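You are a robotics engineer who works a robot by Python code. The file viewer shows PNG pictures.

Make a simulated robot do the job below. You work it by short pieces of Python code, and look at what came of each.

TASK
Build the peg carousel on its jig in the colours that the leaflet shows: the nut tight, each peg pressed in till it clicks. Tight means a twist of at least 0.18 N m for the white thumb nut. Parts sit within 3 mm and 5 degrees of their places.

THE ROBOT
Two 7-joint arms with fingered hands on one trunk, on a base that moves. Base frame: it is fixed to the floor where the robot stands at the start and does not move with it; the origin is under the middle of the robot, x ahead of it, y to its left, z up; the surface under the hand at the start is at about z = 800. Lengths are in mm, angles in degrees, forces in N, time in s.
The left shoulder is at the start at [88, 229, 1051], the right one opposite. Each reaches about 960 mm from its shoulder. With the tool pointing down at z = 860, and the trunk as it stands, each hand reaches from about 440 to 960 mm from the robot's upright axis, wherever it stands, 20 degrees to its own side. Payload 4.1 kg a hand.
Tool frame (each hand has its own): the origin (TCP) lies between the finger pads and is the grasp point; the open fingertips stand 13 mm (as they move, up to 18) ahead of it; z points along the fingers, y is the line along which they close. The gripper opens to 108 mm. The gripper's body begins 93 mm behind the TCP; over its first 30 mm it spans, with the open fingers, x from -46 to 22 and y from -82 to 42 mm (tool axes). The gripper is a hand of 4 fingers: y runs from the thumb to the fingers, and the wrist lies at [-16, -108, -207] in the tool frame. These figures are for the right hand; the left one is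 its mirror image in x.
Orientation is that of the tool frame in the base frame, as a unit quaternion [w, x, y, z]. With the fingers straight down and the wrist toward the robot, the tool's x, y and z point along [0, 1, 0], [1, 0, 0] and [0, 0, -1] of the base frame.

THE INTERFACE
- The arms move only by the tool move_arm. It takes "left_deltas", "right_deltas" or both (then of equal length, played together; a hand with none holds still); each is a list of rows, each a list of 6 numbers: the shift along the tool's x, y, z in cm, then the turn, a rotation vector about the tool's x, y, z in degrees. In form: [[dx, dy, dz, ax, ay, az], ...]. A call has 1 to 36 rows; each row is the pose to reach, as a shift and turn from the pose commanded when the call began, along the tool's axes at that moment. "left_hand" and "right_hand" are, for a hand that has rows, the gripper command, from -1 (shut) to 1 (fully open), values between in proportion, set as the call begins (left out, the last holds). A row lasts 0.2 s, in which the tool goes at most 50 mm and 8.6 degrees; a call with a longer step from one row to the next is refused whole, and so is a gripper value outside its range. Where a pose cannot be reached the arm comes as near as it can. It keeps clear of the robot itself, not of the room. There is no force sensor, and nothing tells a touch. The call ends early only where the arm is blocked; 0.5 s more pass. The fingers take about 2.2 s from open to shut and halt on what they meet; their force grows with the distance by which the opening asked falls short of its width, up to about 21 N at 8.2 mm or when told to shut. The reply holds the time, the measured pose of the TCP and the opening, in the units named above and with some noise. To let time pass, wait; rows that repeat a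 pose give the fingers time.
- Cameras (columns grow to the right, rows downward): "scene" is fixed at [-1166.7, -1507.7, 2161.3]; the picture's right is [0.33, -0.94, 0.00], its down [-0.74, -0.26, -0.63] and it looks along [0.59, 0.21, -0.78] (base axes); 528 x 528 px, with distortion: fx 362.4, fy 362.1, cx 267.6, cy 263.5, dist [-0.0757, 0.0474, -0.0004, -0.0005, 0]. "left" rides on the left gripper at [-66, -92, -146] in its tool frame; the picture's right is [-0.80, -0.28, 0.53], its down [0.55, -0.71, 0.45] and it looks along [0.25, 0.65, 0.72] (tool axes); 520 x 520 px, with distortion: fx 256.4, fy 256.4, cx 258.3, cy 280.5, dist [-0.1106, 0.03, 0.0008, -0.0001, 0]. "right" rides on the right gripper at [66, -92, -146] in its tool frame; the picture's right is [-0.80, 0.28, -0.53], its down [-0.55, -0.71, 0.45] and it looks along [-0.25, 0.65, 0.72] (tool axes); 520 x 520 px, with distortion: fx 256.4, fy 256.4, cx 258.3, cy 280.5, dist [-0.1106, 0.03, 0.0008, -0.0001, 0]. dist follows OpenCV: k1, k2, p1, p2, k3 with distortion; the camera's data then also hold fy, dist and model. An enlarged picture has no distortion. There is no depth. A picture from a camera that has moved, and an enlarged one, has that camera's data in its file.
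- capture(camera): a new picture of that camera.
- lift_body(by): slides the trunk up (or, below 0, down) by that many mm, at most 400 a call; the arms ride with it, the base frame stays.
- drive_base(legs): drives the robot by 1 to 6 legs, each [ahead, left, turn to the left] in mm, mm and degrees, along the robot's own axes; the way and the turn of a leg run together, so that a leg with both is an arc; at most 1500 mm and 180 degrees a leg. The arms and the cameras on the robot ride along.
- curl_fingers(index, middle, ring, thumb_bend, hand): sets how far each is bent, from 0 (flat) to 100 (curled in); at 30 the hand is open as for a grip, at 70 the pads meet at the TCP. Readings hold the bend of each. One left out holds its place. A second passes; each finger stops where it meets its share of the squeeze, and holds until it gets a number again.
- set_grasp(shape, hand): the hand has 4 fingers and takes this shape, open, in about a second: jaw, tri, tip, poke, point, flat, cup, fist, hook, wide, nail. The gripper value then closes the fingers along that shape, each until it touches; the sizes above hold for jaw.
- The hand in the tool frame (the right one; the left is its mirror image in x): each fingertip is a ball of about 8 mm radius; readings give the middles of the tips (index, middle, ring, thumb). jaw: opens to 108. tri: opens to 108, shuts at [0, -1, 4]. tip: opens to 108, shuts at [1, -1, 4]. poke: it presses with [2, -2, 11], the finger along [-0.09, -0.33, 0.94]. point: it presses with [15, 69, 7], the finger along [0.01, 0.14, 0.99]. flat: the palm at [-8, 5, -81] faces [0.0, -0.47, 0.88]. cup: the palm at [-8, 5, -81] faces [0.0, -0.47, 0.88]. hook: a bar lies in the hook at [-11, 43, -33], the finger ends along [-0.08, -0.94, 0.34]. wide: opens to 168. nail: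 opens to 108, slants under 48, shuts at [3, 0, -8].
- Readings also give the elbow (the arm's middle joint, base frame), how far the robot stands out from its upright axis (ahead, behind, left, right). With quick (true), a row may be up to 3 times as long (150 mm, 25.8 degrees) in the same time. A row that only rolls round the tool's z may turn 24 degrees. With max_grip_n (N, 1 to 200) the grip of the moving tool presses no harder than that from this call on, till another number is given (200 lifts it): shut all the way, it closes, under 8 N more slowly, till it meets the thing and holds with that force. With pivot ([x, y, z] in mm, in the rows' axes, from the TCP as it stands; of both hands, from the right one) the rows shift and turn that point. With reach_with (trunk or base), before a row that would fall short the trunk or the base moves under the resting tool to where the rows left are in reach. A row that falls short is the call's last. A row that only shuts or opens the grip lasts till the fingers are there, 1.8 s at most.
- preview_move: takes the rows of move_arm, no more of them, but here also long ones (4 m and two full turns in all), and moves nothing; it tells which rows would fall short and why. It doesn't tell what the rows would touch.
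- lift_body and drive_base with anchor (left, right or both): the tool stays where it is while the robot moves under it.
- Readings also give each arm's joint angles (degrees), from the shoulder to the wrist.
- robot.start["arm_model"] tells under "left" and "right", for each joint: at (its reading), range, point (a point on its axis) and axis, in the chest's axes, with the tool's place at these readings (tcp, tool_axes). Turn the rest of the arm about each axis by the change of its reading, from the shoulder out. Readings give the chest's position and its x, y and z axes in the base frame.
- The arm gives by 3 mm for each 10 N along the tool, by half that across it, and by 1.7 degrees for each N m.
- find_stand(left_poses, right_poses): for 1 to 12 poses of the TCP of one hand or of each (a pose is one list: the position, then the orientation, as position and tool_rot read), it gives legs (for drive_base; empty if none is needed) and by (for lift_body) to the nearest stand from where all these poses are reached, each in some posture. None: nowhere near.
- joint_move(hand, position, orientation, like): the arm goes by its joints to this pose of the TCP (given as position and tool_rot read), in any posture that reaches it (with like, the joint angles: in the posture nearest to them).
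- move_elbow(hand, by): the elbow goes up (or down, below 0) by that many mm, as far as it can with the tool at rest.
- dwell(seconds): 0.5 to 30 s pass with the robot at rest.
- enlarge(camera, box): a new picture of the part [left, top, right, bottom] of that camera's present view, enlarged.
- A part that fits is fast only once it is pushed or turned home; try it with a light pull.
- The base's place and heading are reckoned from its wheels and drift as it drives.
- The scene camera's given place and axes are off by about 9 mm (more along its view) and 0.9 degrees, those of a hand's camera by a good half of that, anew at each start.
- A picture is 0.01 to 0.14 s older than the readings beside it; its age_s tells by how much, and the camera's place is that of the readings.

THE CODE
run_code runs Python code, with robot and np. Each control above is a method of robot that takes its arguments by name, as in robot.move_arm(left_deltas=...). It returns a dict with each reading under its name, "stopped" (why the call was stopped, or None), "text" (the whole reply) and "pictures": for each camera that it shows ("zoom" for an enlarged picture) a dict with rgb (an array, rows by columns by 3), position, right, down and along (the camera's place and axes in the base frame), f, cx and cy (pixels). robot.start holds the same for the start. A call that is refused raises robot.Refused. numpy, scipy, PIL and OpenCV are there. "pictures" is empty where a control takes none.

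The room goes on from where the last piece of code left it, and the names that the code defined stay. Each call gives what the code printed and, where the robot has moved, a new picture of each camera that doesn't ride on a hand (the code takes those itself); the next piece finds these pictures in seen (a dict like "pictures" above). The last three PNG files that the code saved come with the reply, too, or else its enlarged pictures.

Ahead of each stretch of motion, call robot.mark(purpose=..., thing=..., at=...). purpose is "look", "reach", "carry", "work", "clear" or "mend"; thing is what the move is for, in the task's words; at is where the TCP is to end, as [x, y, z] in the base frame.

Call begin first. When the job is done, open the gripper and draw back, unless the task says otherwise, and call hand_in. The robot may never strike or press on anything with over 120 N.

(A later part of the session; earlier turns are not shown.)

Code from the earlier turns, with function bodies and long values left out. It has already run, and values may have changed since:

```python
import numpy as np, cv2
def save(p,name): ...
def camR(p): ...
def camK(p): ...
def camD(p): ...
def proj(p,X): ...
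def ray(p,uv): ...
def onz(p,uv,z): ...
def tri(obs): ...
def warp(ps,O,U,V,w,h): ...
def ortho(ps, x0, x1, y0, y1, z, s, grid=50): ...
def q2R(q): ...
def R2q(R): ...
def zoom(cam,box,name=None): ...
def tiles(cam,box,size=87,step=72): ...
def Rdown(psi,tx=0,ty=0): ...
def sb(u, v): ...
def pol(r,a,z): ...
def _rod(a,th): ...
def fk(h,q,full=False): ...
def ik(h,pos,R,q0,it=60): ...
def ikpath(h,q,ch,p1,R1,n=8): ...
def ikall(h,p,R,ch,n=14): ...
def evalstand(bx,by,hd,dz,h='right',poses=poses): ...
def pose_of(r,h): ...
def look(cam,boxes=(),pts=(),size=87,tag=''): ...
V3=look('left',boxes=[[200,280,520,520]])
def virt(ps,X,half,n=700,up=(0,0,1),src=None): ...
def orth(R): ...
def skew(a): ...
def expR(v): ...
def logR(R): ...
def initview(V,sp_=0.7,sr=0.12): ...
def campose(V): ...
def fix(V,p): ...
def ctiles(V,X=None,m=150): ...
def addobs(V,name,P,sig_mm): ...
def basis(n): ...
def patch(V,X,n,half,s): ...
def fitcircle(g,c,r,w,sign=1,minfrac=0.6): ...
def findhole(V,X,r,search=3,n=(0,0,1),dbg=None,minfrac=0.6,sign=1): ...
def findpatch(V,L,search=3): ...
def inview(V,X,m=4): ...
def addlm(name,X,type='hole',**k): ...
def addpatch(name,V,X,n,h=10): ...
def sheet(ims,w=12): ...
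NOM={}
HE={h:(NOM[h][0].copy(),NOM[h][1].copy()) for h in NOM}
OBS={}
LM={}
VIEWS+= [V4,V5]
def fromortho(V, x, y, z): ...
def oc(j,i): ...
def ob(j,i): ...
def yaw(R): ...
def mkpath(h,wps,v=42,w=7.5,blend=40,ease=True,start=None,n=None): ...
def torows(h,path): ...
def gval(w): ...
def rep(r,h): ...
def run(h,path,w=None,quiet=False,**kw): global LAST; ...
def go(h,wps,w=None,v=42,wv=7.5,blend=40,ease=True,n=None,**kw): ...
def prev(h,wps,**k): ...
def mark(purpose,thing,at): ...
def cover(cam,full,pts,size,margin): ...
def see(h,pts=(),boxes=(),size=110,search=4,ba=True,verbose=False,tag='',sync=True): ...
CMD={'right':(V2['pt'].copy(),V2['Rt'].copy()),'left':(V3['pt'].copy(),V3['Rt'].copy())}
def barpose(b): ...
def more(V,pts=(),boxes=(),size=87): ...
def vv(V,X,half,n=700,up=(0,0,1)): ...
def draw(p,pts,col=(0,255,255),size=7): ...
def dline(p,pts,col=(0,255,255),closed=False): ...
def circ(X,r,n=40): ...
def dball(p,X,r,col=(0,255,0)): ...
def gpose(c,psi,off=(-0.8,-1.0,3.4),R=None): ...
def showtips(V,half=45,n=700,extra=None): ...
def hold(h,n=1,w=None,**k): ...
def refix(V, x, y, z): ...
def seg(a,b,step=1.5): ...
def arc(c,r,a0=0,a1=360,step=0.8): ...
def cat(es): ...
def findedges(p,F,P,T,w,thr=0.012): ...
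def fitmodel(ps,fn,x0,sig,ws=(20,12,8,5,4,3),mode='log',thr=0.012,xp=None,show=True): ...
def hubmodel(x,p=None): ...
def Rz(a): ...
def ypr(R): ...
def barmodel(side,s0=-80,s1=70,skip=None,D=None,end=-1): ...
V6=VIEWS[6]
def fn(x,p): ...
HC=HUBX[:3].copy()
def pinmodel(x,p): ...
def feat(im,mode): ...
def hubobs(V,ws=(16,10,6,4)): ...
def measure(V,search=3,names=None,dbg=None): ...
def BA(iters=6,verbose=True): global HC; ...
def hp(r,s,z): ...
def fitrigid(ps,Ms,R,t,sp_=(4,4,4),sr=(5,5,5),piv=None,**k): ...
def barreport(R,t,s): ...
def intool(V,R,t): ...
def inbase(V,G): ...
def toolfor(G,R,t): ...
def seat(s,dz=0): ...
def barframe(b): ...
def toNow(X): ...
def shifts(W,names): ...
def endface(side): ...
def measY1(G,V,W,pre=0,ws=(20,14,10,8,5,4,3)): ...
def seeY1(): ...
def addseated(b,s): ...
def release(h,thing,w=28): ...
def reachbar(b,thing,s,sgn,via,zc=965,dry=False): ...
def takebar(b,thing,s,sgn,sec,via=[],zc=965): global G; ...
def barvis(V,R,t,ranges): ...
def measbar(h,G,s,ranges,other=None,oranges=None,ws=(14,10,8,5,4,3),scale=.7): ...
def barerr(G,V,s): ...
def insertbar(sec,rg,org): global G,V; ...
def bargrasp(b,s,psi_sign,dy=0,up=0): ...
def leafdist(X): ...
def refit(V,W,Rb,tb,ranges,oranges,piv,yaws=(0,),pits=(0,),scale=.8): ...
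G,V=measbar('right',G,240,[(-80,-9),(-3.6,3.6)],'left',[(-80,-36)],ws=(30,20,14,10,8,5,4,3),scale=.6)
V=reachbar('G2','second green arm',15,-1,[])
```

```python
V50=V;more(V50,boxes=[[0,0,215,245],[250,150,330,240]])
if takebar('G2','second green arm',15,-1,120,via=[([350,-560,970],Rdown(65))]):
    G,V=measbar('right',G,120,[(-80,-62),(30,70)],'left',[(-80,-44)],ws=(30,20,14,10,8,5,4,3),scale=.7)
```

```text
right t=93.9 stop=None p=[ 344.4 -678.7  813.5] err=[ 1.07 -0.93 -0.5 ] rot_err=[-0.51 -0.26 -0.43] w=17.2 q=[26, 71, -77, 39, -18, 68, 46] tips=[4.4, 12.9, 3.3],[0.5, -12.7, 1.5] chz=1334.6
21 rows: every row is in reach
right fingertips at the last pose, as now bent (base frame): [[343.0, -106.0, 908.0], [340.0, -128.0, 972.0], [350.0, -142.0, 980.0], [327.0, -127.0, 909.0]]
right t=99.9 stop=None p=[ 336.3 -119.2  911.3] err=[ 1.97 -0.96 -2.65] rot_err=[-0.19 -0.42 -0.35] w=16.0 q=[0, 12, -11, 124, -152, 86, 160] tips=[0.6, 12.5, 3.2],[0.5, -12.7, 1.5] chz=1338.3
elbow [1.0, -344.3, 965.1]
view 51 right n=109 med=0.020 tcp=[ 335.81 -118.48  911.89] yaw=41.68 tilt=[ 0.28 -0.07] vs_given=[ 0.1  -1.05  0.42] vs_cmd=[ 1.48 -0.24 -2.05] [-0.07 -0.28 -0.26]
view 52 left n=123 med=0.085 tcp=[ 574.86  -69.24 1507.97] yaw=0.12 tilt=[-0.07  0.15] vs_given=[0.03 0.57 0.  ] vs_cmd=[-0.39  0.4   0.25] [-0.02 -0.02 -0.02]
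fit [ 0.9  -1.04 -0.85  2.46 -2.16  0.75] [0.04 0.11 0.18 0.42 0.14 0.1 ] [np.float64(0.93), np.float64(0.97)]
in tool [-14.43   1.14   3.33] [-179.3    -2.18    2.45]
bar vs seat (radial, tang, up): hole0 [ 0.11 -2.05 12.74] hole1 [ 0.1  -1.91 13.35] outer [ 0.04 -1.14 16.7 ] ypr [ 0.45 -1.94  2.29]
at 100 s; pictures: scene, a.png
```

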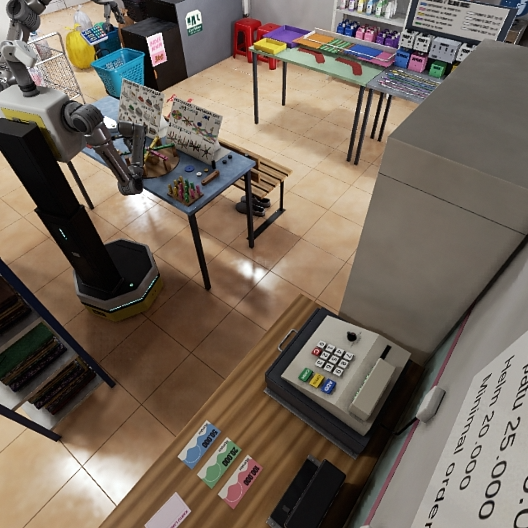

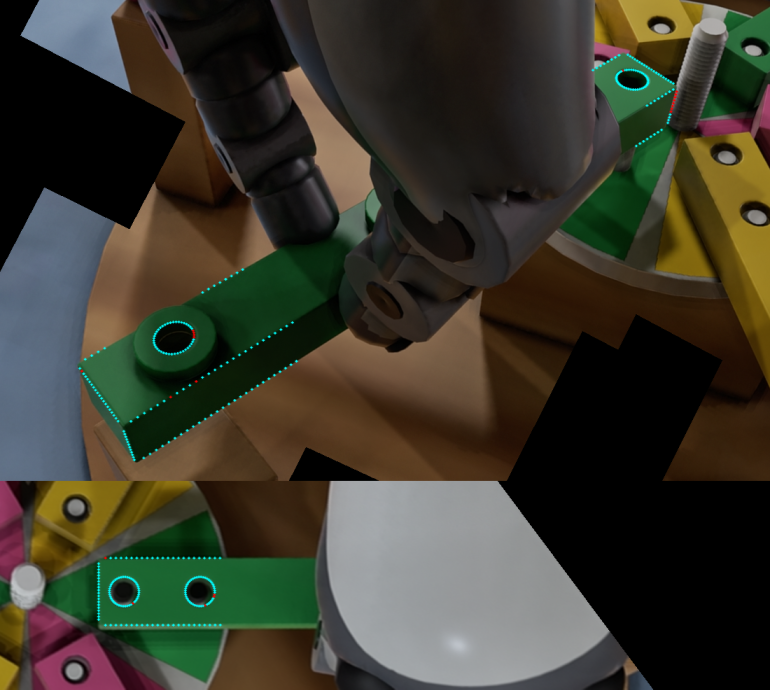

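```python
def resid(V,names):
    Rc,pc=campose(V)
    for n in names:
        if (V['id'],n) in OBS:
            d=Rc@OBS[(V['id'],n)][0];X=LM[n]['X'];P=pc+d*(X[2]-pc[2])/d[2];print(n,(P-X)[:2],end='; ')
    print()
JN=['hub']+[n for n in LM if 's_' in n]
for i in(40,47,49,52):resid(VIEWS[i],JN+['lf0','lf8','lf19'])
print(insertbar(120,[(-80,-62),(30,70)],[(-80,-44)]))
```

```text
hub [ 0.05 -0.  ]; Y2s_2 [-0.02 -0.03]; Y2s_3 [ 0.02 -0.02]; G1s_2 [ 0.02 -0.05]; G1s_3 [ 0.   -0.05]; lf0 [0.   0.04]; lf8 [0.02 0.03]; lf19 [0.01 0.01]; 
hub [0.12 0.04]; Y2s_2 [0.02 0.03]; Y2s_3 [-0.01  0.07]; G1s_2 [0.07 0.02]; G1s_3 [-0.   -0.03]; P1s_2 [ 0.01 -0.01]; P1s_3 [ 0.04 -0.01]; lf0 [-0.02 -0.01]; lf8 [-0.05 -0.03]; lf19 [-0.07  0.02]; 
hub [0.19 0.19]; Y2s_2 [0.06 0.05]; Y2s_3 [0.02 0.02]; G1s_2 [0.03 0.17]; G1s_3 [-0.06  0.09]; P1s_2 [-0.01 -0.01]; P1s_3 [-0.05 -0.  ]; lf0 [-0.08 -0.03]; lf8 [-0.09 -0.05]; lf19 [-0.11  0.03]; 
hub [0.2  0.19]; Y2s_2 [0.04 0.03]; Y2s_3 [ 0.01 -0.  ]; G1s_2 [0.07 0.18]; G1s_3 [-0.05  0.11]; P1s_2 [-0.02  0.  ]; P1s_3 [-0.06  0.04]; lf0 [-0.09 -0.03]; lf8 [-0.09 -0.06]; lf19 [-0.12  0.02]; 
right t=100.8 stop=None p=[ 335.7 -119.1  910. ] err=[ 1.67  0.38 -0.37] rot_err=[ 0.01 -0.01 -0.22] w=16.0 q=[-2, 13, -11, 126, -154, 82, 159] tips=[0.6, 12.5, 3.2],[0.5, -12.7, 1.5] chz=1338.3
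view 53 right n=110 med=0.026 tcp=[ 333.87 -119.62  910.75] yaw=41.19 tilt=[3.35 0.01] vs_given=[ 1.   -0.28 -0.1 ] vs_cmd=[-0.16 -0.14  0.38] [ 0.   -0.08 -0.05]
view 54 left n=123 med=0.080 tcp=[ 574.72  -69.34 1508.1 ] yaw=0.11 tilt=[-0.07  0.15] vs_given=[-0.18  0.47  0.14] vs_cmd=[-0.13 -0.1   0.13] [-0.    0.   -0.01]
fit [ 0.08  0.1   0.19  0.06 -0.11  0.08] [0.05 0.12 0.18 0.41 0.14 0.1 ] [np.float64(0.94), np.float64(0.93)]
in tool [-14.36   1.05   3.14] [-179.23   -2.28    2.5 ]
bar vs seat (radial, tang, up): hole0 [ 0.06  0.27 14.51] hole1 [ 0.06  0.27 14.53] outer [ 0.06  0.32 14.62] ypr [ 0.03 -0.05  0.  ]
right t=102.0 stop=None p=[ 335.4 -117.3  895.4] err=[ 1.26  2.15 -0.05] rot_err=[-0.2   0.09 -0.2 ] w=16.0 q=[-3, 13, -12, 124, -154, 80, 158] tips=[0.6, 12.5, 3.2],[0.5, -12.7, 1.5] chz=1338.3
view 55 right n=109 med=0.031 tcp=[ 334.38 -119.63  895.63] yaw=41.24 tilt=[ 3.35 -0.02] vs_given=[-0.79  0.18 -0.21] vs_cmd=[ 0.25 -0.19  0.17] [0.   0.04 0.08]
view 56 left n=123 med=0.063 tcp=[ 574.74  -69.29 1508.11] yaw=0.11 tilt=[-0.06  0.15] vs_given=[-0.08  0.61  0.15] vs_cmd=[0.02 0.04 0.01] [-0.   -0.01 -0.01]
fit [ 0.13  0.2   0.31 -0.21 -0.19  0.17] [0.06 0.12 0.19 0.45 0.14 0.11] [np.float64(0.94), np.float64(0.73)]
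in tool [-14.24   0.87   2.81] [-179.07   -2.48    2.29]
bar vs seat (radial, tang, up): hole0 [-0.11 -0.19 -0.5 ] hole1 [-0.11 -0.12 -0.43] outer [-0.11  0.31 -0.06] ypr [ 0.25 -0.22 -0.18]
True
at 102 s; pictures: scene, a.png
```

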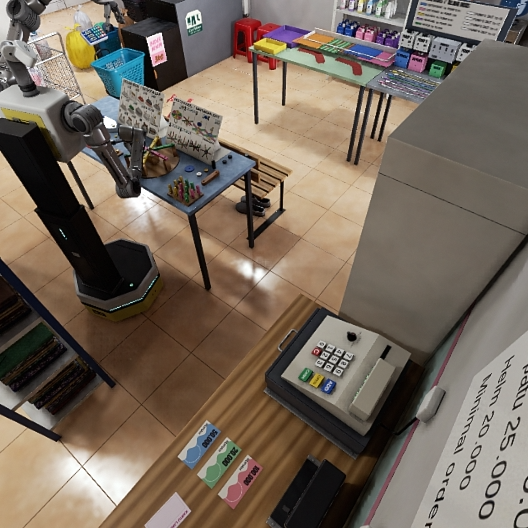

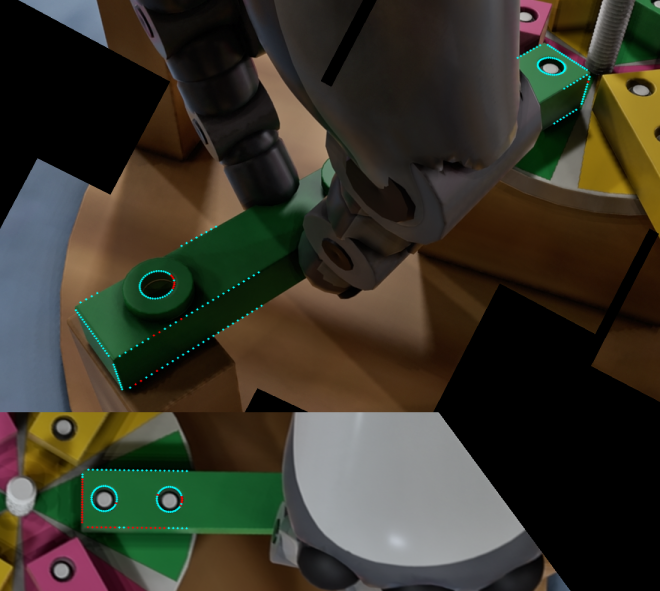

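```python
print(HE['right'][1]-NOM['right'][1],LM['cap']['X'],LM['nut']['X'],LM['G2_0']['X'],LM['P2_0']['X'],HC)
def cylmodel(c,R,H,o,rh=None):
    v=o-c;a0=np.degrees(np.arctan2(v[1],v[0]));n=60
    def ar(c,r,a,b,n): th=np.radians(np.linspace(a,b,n));return c+r*np.c_[np.cos(th),np.sin(th),0*th],np.c_[-np.sin(th),np.cos(th),0*th]
    es=[ar(c,R,0,357,120),ar(c-[0,0,H],R,a0-65,a0+65,50)]
    if rh:es.append(ar(c,rh,0,351,40))
    return cat(es)
ims=[]
for n,R_,H_,rh in[('cap',29,7,4.45),('nut',16,15,4.25)]:
    c=LM[n]['X'];ps=[vv(V50,c,R_+14,450),vv(V6,c,R_+14,450)] if n=='cap' else [vv(V50,c,R_+14,450),vv(VIEWS[0],c,R_+14,450)]
    x,sd,inl=fitmodel(ps,lambda x,p:cylmodel(x[:3],x[3],x[4],p['position'],x[5]),np.r_[c,R_,H_,rh],[1,1,1,2,3,.5],ws=(12,8,5,4));print(n,x,inl)
    ims+=[p['rgb'] for p in ps]
save(np.hstack(ims),'a.png')
save(vv(V50,[205,-600,850],(70,60),900),'b.png')
```

```text
[-1.58 -2.82  2.83] [ 409.57 -451.44  808.33] [ 371.23 -537.55  816.29] [ 421.09 -704.78  812.27] [ 585.78 -706.74  812.39] [ 404.71 -196.52  881.65]
cap [ 409.61 -451.43  808.24   28.96    7.88    4.39] [np.float64(1.0), np.float64(0.91)]
nut [ 371.21 -537.57  816.34   15.69   14.45    4.2 ] [np.float64(0.83), np.float64(0.62)]
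at 102 s; pictures: a.png, b.png
```

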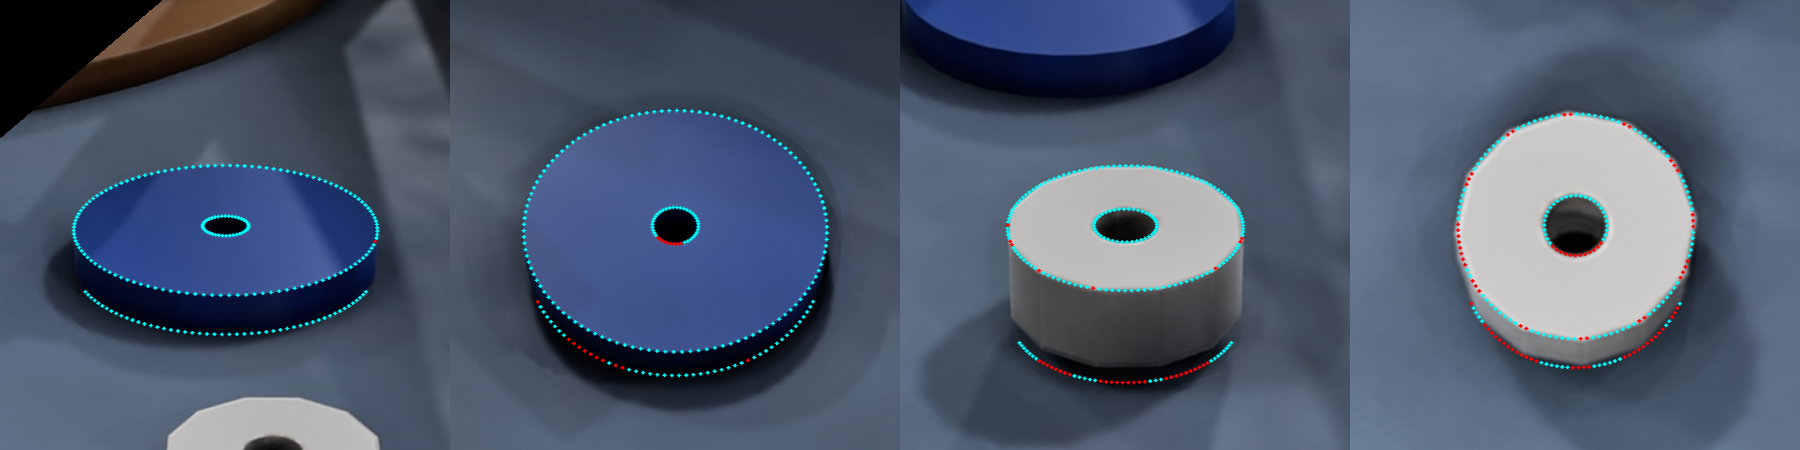

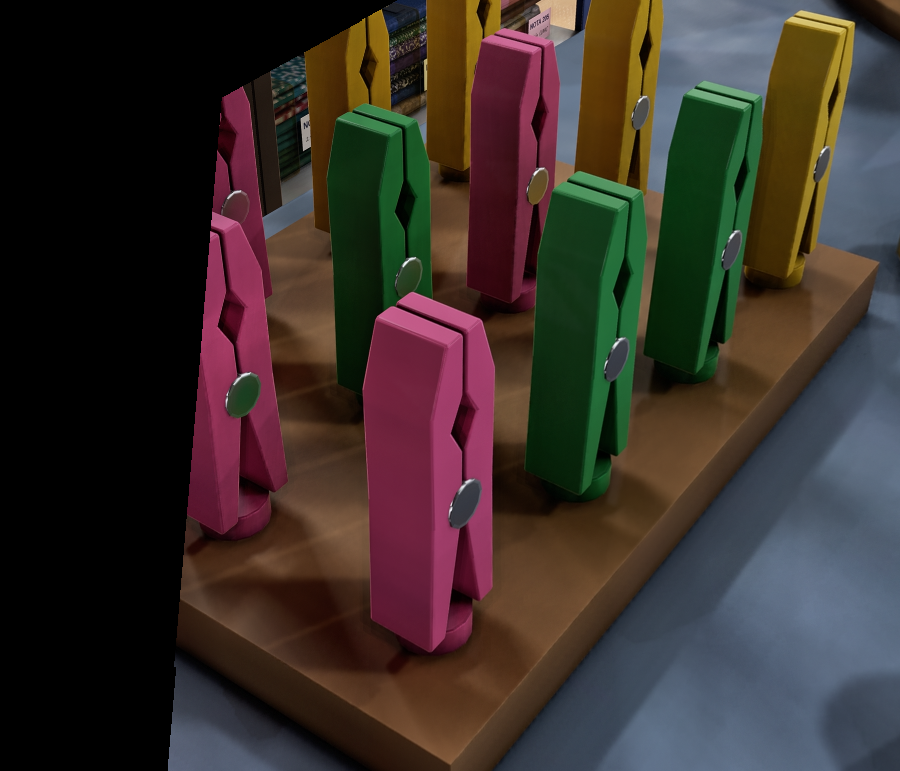

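```python
release('right','second green arm');addseated('G2',120)
ZT=LM['cap']['X'][2]-8
c=LM['cap']['X'].copy();p0,Rq=CMD['right']
wps=[(np.r_[p0[:2],960],Rq),([c[0]-15,c[1]+60,955],Rdown(42)),([c[0],c[1],885],Rdown(42))]
print(prev('right',wps)['stopped'])
mark("reach","blue cap",[c[0],c[1],ZT+13])
go('right',wps,blend=45)
r=robot.set_grasp(shape='tri',hand='right');LAST=r;print(r['right_fingertips'])
go('right',[([c[0],c[1],ZT+24],Rdown(42))],w=74,v=14)
print(LAST['right_fingertips'],LAST['right_elbow'])
V=see('right',boxes=[[170,220,340,420]])
def showtips(V,half=45,n=700,extra=None,idx=(0,3)):
    h=V['cam'];tips=[V['pt']+V['Rt']@np.array(t) for t in V['r'][h+'_fingertips']]
    p=vv(V,(tips[0]+tips[3])/2 if extra is None else extra,half,n)
    for i in idx:dball(p,tips[i],8)
    return p
save(showtips(V,70,800,idx=(0,1,3)),'a.png')
```

```text
right t=103.5 stop=None p=[ 335.4 -117.6  895.3] err=[ 1.01  2.03 -0.32] rot_err=[-0.2   0.06 -0.27] w=27.1 q=[-3, 13, -12, 124, -154, 80, 158] tips=[2.1, 21.0, 4.5],[-0.9, -21.9, 3.8] chz=1338.3
12 rows: every row is in reach
right fingertips at the last pose, as now bent (base frame): [[425.0, -437.0, 881.0], [414.0, -460.0, 941.0], [422.0, -477.0, 946.0], [394.0, -467.0, 882.0]]
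None
right t=106.5 stop=None p=[ 410.4 -452.3  885. ] err=[ 0.83 -0.86  0.  ] rot_err=[-0.21  0.09 -0.31] w=28.9 q=[2, 33, 19, 90, -118, 81, 123] tips=[0.6, 22.3, 3.9],[-0.9, -21.9, 3.8] chz=1338.0
[[9.4, 59.4, 3.0], [-9.4, 52.4, 3.0], [-27.1, -8.4, -60.4], [-6.9, -60.1, 2.2]]
right t=109.3 stop=None p=[ 410.5 -452.   823. ] err=[ 0.93 -0.56 -1.33] rot_err=[-0.21  0.09 -0.26] w=73.8 q=[1, 30, 17, 82, -119, 75, 116] tips=[9.4, 45.3, 4.0],[-6.0, -44.2, 2.7] chz=1338.0
[[9.4, 45.3, 4.0], [-10.6, 44.4, 3.9], [-27.0, -8.5, -59.2], [-6.0, -44.2, 2.7]] [13.3, -469.0, 1011.8]
view 57 right n=18 med=0.017 tcp=[ 409.66 -451.57  824.26] yaw=41.94 tilt=[-0.15 -0.04] vs_given=[-0.28 -0.47 -0.63] vs_cmd=[ 0.09 -0.12 -0.07] [-0.04  0.15 -0.06]
at 109 s; pictures: scene, a.png
```

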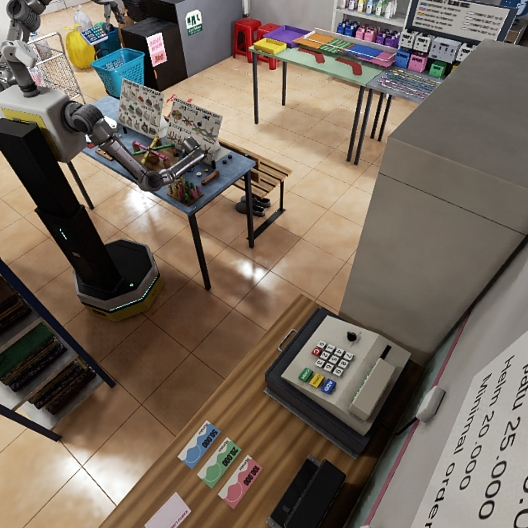

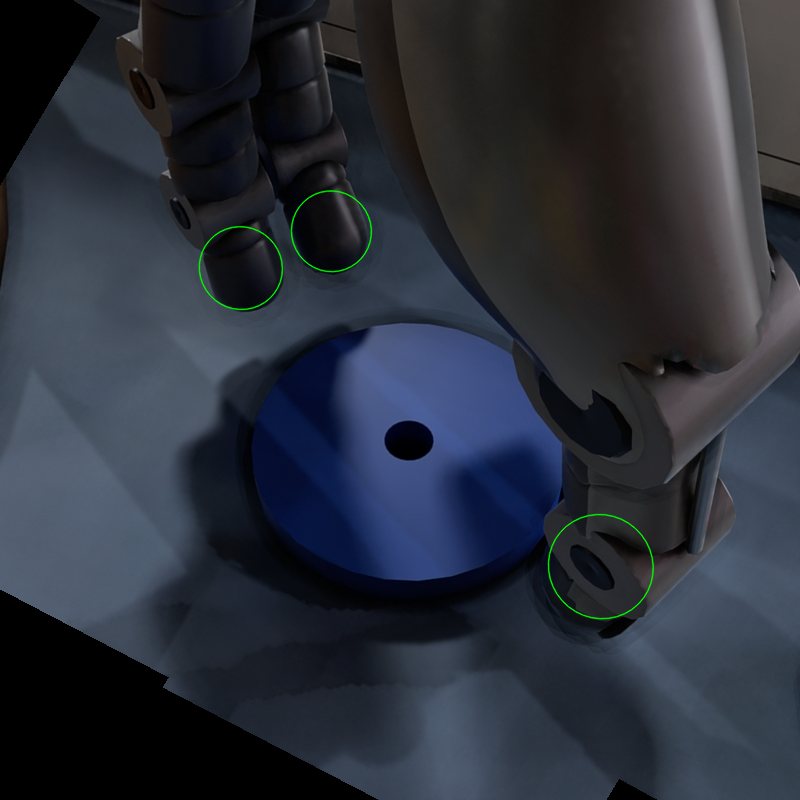

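```python
c=LM['cap']['X'].copy();ZT=c[2]-8;LM['cap']['t1']=len(VIEWS)-1
Rt=Rdown(42,-1,0)
if (Rt@[0,-37,0])[2]>0:Rt=Rdown(42,1,0)
P=(np.r_[c[:2],ZT+8.0]-Rt@[-2.5,0,3.4],Rt);print(P[0],Rt@[0,-37,0])
go('right',[P],n=3,w=68);print(LAST['right_fingertips'])
hold('right',4,w=0,max_grip_n=10);print(LAST['right_fingertips'])
V=see('right',boxes=[[170,220,340,420]],sync=False)
def fitcyl(Vs,R,t,Rr,H,rh,half=None,n=800,sp_=(3,3,2),sr=(3,3,.01),ws=(20,14,10,6,4,3),rim=(0,357),extra=None):
    ps=[];Ms=[]
    for W in Vs:
        o=campose(W)[1];p=vv(W,t,half or Rr+16,n if np.linalg.norm(o-t)<400 else n*2//3,up=(0,0,1) if (o-t)[2]/np.linalg.norm(o-t)<.95 else(1,0,0));ps.append(p)
        Ms.append(cylmodel(np.zeros(3),Rr,H,R.T@(o-t),rh))
    R2,t2,x,sd,inl=fitrigid(ps,Ms,R,t,ws=ws,sp_=sp_,sr=sr,piv=[0,0,0]);print('fit',x,sd,inl);return R2,t2,ps
R,t,ps=fitcyl([V],np.eye(3),c,29,7.9,4.4);print(t-c,V['Rt'].T@(t-V['pt']));save(ps[0],'a.png')
```

```text
[ 407.87 -449.6   811.73] [-27.49 -24.75  -0.65]
right t=110.3 stop=None p=[ 408.4 -449.7  812.5] err=[ 0.53 -0.1   0.77] rot_err=[-0.37 -0.27 -0.16] w=68.8 q=[1, 29, 17, 81, -118, 73, 114] tips=[8.5, 41.5, 3.7],[-3.7, -42.5, 3.4] chz=1338.1
[[8.5, 41.5, 3.7], [-10.0, 41.8, 3.5], [-26.6, -8.6, -60.0], [-3.7, -42.5, 3.4]]
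right t=112.4 stop=None p=[ 408.2 -449.9  812.6] err=[ 0.33 -0.3   0.87] rot_err=[-0.37 -0.27 -0.16] w=46.3 q=[1, 29, 17, 81, -118, 73, 114] tips=[8.7, 27.5, 4.1],[-4.2, -36.7, 3.4] chz=1338.0
[[8.7, 27.5, 4.1], [-8.5, 28.3, 4.0], [-27.0, -6.9, -67.2], [-4.2, -36.7, 3.4]]
view 58 right n=16 med=0.019 tcp=[ 407.69 -450.14  813.76] yaw=41.94 tilt=[0.88 0.46] vs_given=[-0.18 -0.37  0.3 ] vs_cmd=[-0.18 -0.53  2.03] [-0.21 -0.14 -0.07]
fit [ 0.46 -1.05 -0.81  2.87  3.47 -0.  ] [0.33 0.1  0.49 0.57 0.37 0.01] [np.float64(0.35)]
[ 0.46 -1.05 -0.81] [-3.28  0.09  6.25]
at 112 s; pictures: scene, a.png
```

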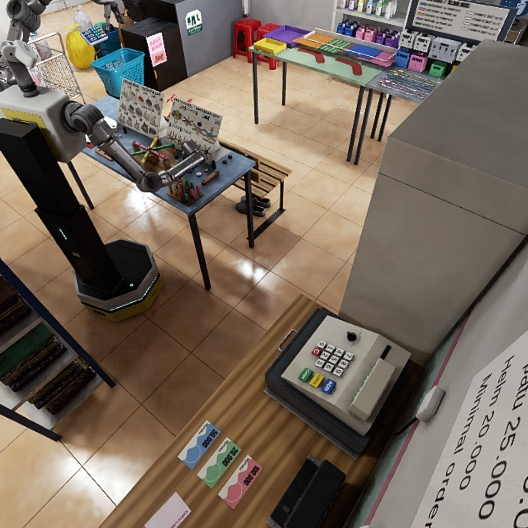

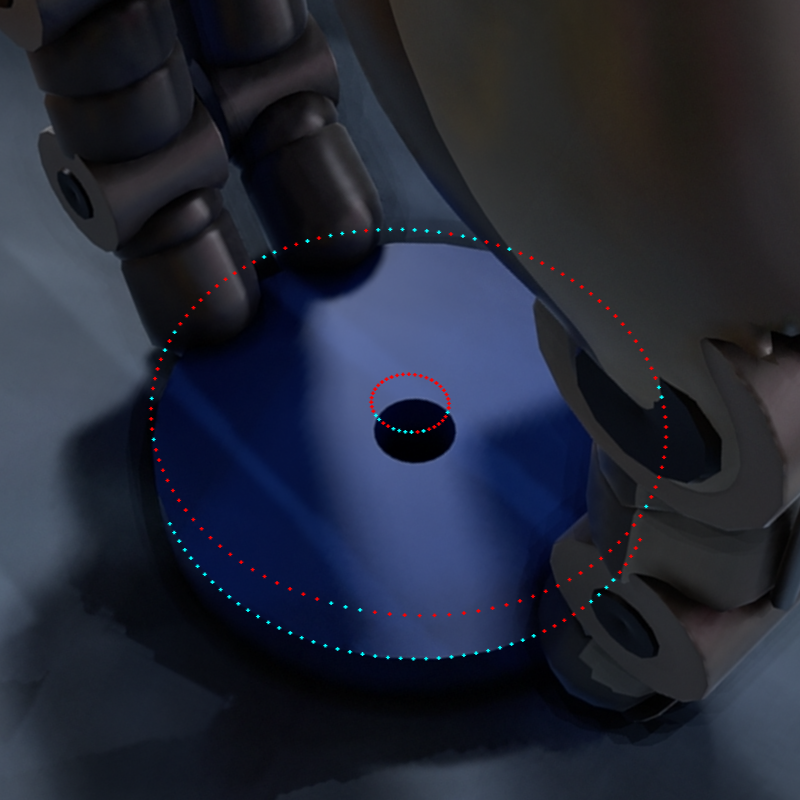

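```python
f=findhole(V,c,4.45,search=8);print(f[0]-c);Gc=intool(V,np.eye(3),f[0]);print(Gc[1])
mark("carry","blue cap",[HC[0],HC[1],HC[2]+25])
go('right',[(CMD['right'][0]+[0,0,26],CMD['right'][1])],n=3,ease=False);print(LAST['right_fingertips'])
V=see('right',boxes=[[170,220,340,420]])
R,t=inbase(V,Gc);f=findhole(V,t,4.45,search=8);print(None if f is None else (f[0]-t,f[1]))
R,t,ps=fitcyl([V],R,f[0] if f else t,29,7.9,4.4);print(t,ypr(R),V['Rt'].T@(t-V['pt']));save(ps[0],'a.png')
```

```text
[-4.04 -2.14  0.  ]
[-1.09 -3.97  5.37]
right t=113.5 stop=None p=[ 408.1 -448.7  838.1] err=[0.23 0.9  0.37] rot_err=[-0.21 -0.21 -0.16] w=46.0 q=[1, 30, 18, 84, -119, 76, 116] tips=[8.7, 27.5, 4.1],[-2.3, -35.7, 3.2] chz=1338.2
[[8.7, 27.5, 4.1], [-8.5, 28.3, 4.0], [-27.0, -4.0, -71.2], [-2.3, -35.7, 3.2]]
view 59 right n=117 med=0.023 tcp=[ 408.2  -449.54  838.56] yaw=41.94 tilt=[0.98 0.57] vs_given=[-0.29 -0.51 -0.59] vs_cmd=[0.33 0.07 0.83] [-0.09 -0.24 -0.06]
(array([-0.53, -0.11,  0.  ]), np.float64(4.544623602847847))
fit [ 0.6  -0.01 -0.71 -0.29 -0.98  0.  ] [0.22 0.07 0.33 0.37 0.27 0.01] [np.float64(0.71)]
[ 406.13 -453.06  832.41] [ 0.   -1.09 -0.18] [-1.21 -4.02  6.08]
at 114 s; pictures: scene, a.png
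```

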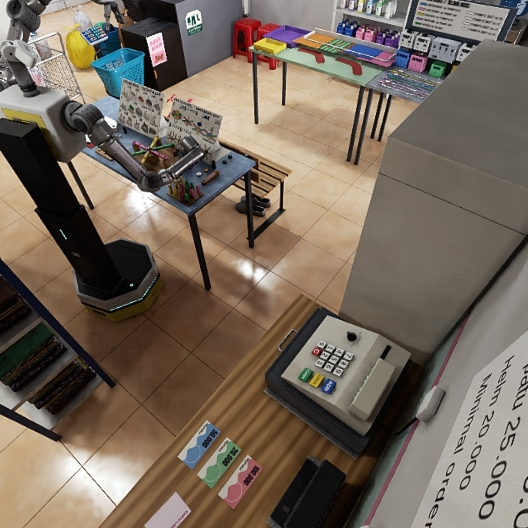

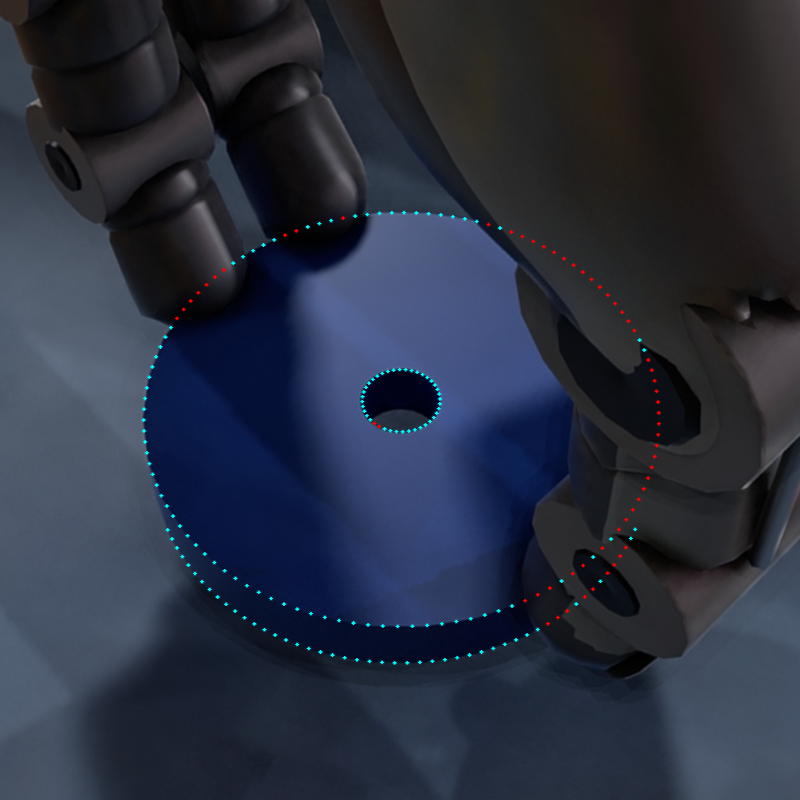

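```python
Gc=intool(V,R,t);Vc=V
def split(name,frm,**k):
    new=f'{name}@{frm}';LM[new]=dict(LM[name]);LM[new]['X']=LM[name]['X'].copy();LM[new]['t1']=frm-1;LM[new]['type']='old'
    for key in [q for q in OBS if q[1]==name and q[0]<frm]:OBS[(key[0],new)]=OBS.pop(key)
    LM[name]['X0']=LM[name]['X'].copy();LM[name]['sig']=[1,1,.15];LM[name]['t0']=frm
for n in JN:
    if n in('hub','G1s_2','G1s_3'):split(n,48)
W=see('left',size=87,pts=[hp(r,a,HC[2]) for r in(0,30,48) for a in range(0,360,40)]);BA(4);print(HC,hubobs(W))
p=vv(W,HC+[0,0,12],62,700,up=(1,0,0));dline(p,circ(HC+[0,0,30],2.9));dline(p,circ(HC+[0,0,28.8],4));draw(p,[hp(r,s,HC[2]+11) for r in(23,41) for s in range(0,360,60)],(255,0,0));save(p,'b.png')
CMD['right']=(Vc['pt'].copy(),Vc['Rt'].copy());p0,Rq=CMD['right']
def capat(dz):
    n=Rq@Gc[0][:,2];Rl=expR(np.cross(n,[0,0,1]))@Rq
    return HC+[0,0,20+dz]-Rl@Gc[1],Rl
T=capat(24)
go('right',[(np.r_[p0[:2],955],Rq),(np.r_[T[0][:2],960],T[1]),T],v=30,blend=45);print(LAST['right_fingertips'])
def meascap():
    global Gc
    V=see('right',boxes=[[170,220,340,420]],size=100)
    R,t=inbase(V,Gc);f=findhole(V,t,4.45,search=5)
    R,t,ps=fitcyl([V],R,f[0] if f else t,29,7.9,4.4,half=55,n=900,sp_=(2,2,.7),sr=(2,2,.01));Gc=intool(V,R,t)
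    print('cap hole bottom vs stud axis',t-8*R[:,2]-HC-[0,0,12],'tilt',np.degrees(R[:2,2]),'in tool',Gc[1]);save(ps[0],'a.png');return V
V=meascap()
```

```text
view 60 left n=124 med=0.051 tcp=[ 575.09  -69.71 1507.99] yaw=0.10 tilt=[-0.07  0.16] vs_given=[-0.09  0.73  0.12] vs_cmd=[ 0.35 -0.41 -0.12] [ 0.01  0.01 -0.01]
BA n 1151 median mm 0.033 bad []
  right dp [-1.58 -2.84  2.82] +- [0.19 0.19 0.19] dr [ 0.07 -0.16  0.41] +- [0.03 0.03 0.04]
  left dp [-2.55  0.94 -3.59] +- [0.4  0.47 0.42] dr [ 0.93 -0.06 -0.52] +- [0.04 0.03 0.04]
[ 404.91 -196.33  881.61] (array([ 404.98, -196.39,  881.61,   11.83,   25.83,   49.  ]), [np.float64(0.95)])
right t=117.0 stop=None p=[ 406.4 -193.   931.5] err=[-0.7  -0.17 -0.23] rot_err=[-0.1   0.23  0.02] w=17.1 q=[8, 19, -1, 114, -140, 86, 155] tips=[10.1, 14.1, 4.6],[-1.4, -18.0, 2.9] chz=1337.1
[[10.1, 14.1, 4.6], [-9.4, 15.0, 3.6], [-27.0, -8.1, -59.7], [-1.4, -18.0, 2.9]]
view 61 right n=114 med=0.032 tcp=[ 406.06 -192.31  932.09] yaw=42.16 tilt=[-0.22  0.86] vs_given=[-0.53 -0.09 -0.08] vs_cmd=[-1.03  0.51  0.36] [0.1  0.11 0.23]
fit [-0.07 -0.65  0.1   1.23  0.47 -0.  ] [0.28 0.09 0.43 0.63 0.55 0.01] [np.float64(0.28)]
cap hole bottom vs stud axis [-1.19  0.06 24.45] tilt [ 0.58 -1.34] in tool [-1.65 -4.5   5.97]
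at 117 s; pictures: scene, b.png, a.png
```

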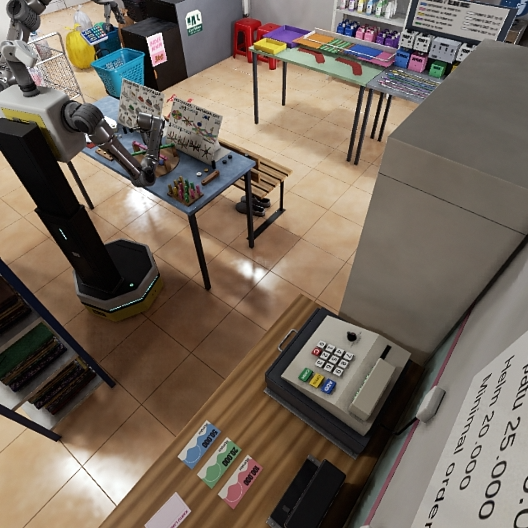

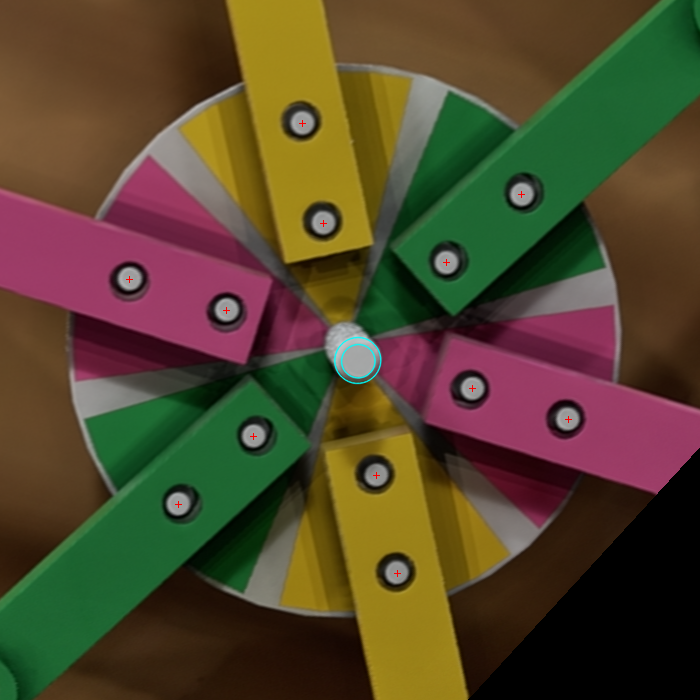

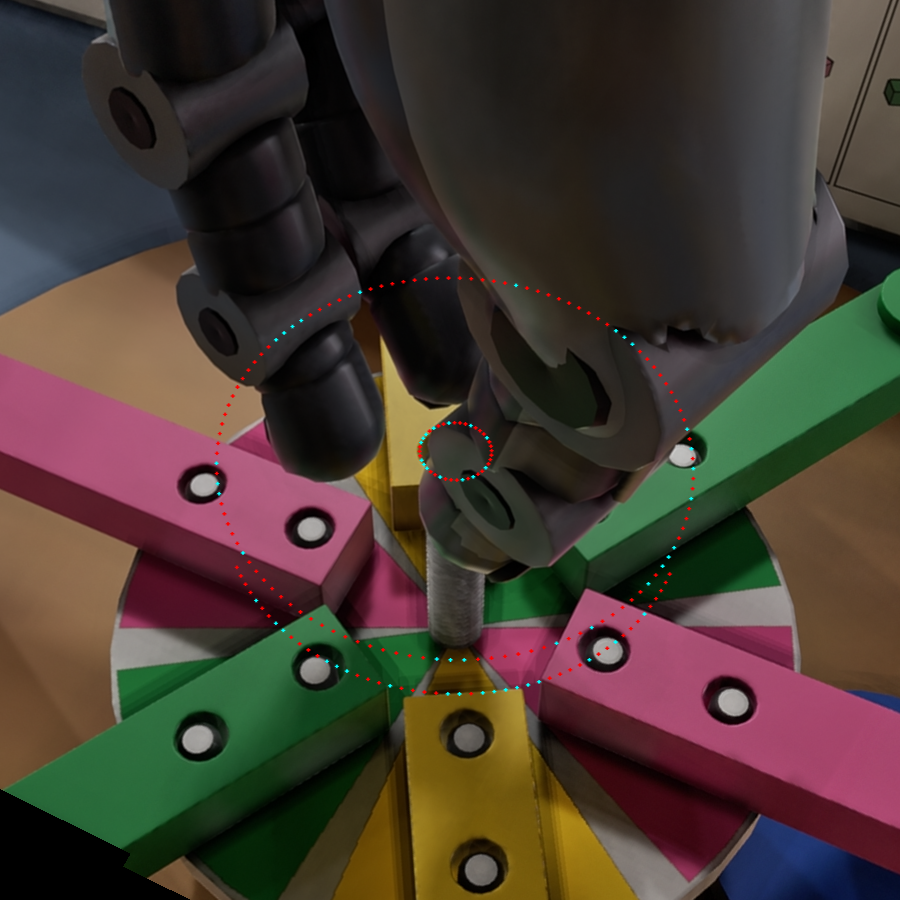

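```python
V61=V
more(V,boxes=[[230,330,420,500]],size=100)
vs=virt(tiles('scene',[115,125,215,200],size=88,step=60),[400,-280,830],(230,150),1100)
save(vs,'a.png');save(V['full'],'b.png')
W=see('left',size=87,boxes=[[400,340,520,500]]);save(ortho(ctiles(W),260,580,-420,-100,816,2.5,grid=20),'c.png')
```

```text
view 62 left n=24 med=0.056 tcp=[ 574.9  -69.6 1508. ] yaw=0.09 tilt=[-0.08  0.16] vs_given=[0.02 0.66 0.13] vs_cmd=[-0.18  0.11  0.01] [-0.01  0.01 -0.  ]
at 117 s; pictures: a.png, b.png, c.png
```

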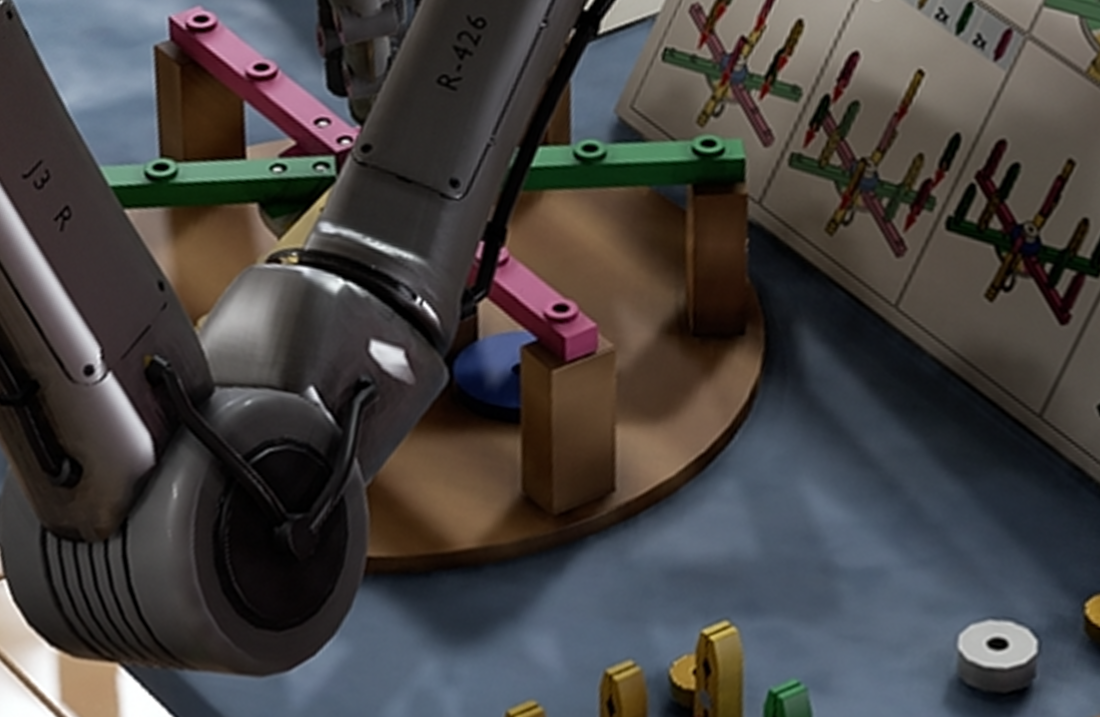

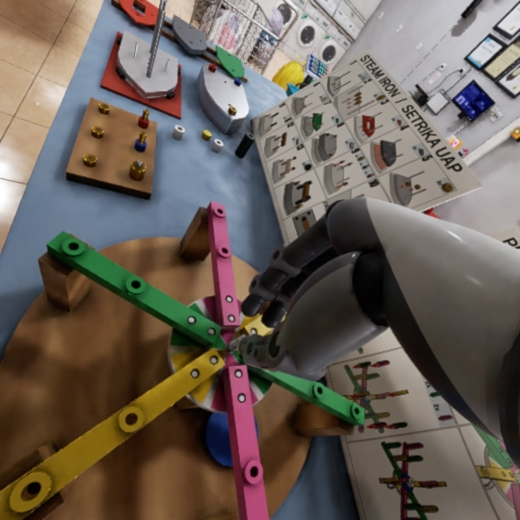

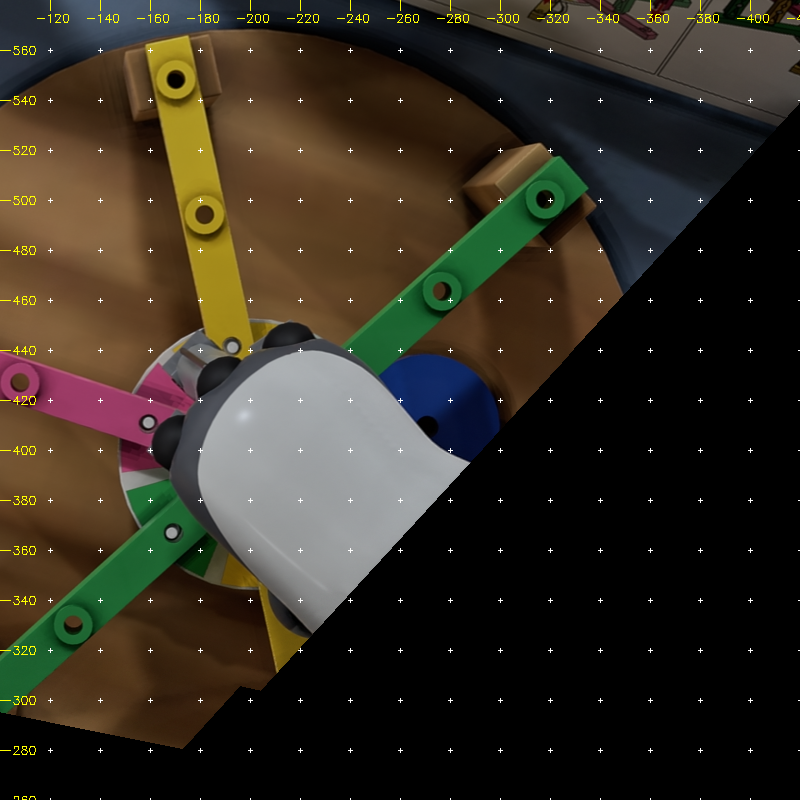

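```python
more(V61,boxes=[[190,395,300,505],[230,420,340,520]],size=100)
c0=np.array([409.5,-271,816.5])
ps=[vv(V61,c0,45,700),vv(W,c0,45,450,up=(1,0,0))]
def fn(x,p):
    th=np.radians(p['th']);return x[:3]+29*np.c_[np.cos(th),np.sin(th),0*th],np.c_[-np.sin(th),np.cos(th),0*th]
ps[0]['th']=np.r_[np.arange(125,225,2.),np.arange(-70,-5,2.)];ps[1]['th']=np.arange(-100,35,2.)
x,sd,inl=fitmodel(ps,fn,c0,[5,5,5],ws=(25,18,12,8,5,4),mode='chroma');print(x,sd,inl);capX=x.copy()
# plate edge
Vs=[V50,V6,VIEWS[0],V3];pp=[]
for U in Vs:
    p=vv(U,hp(160,250,808) if U is not V3 else hp(160,30,808),(80,50),700);p['th']=np.arange(225,290,1.) if U is not V3 else np.arange(15,70,1.);pp.append(p)
def fn2(x,p):
    th=np.radians(p['th']);return np.r_[HC[:2]+x[2:4],x[1]]+x[0]*np.c_[np.cos(th),np.sin(th),0*th],np.c_[-np.sin(th),np.cos(th),0*th]
x,sd,inl=fitmodel(pp,fn2,[165,808.3,0,0],[5,3,.3,.3],ws=(12,8,5,4));print(x,sd,inl)
save(np.hstack([ps[0]['rgb'],cv2.resize(ps[1]['rgb'],(700,700))]),'a.png');save(sheet([p['rgb'] for p in pp],2),'b.png')
```

```text
[ 409.38 -270.78  816.82] [0.1  0.12 0.28] [np.float64(0.71), np.float64(0.6)]
[164.71 808.91  -0.33  -0.13] [0.1  0.25 0.17 0.14] [np.float64(0.17), np.float64(0.31), np.float64(0.78), np.float64(1.0)]
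at 117 s; pictures: a.png, b.png
```

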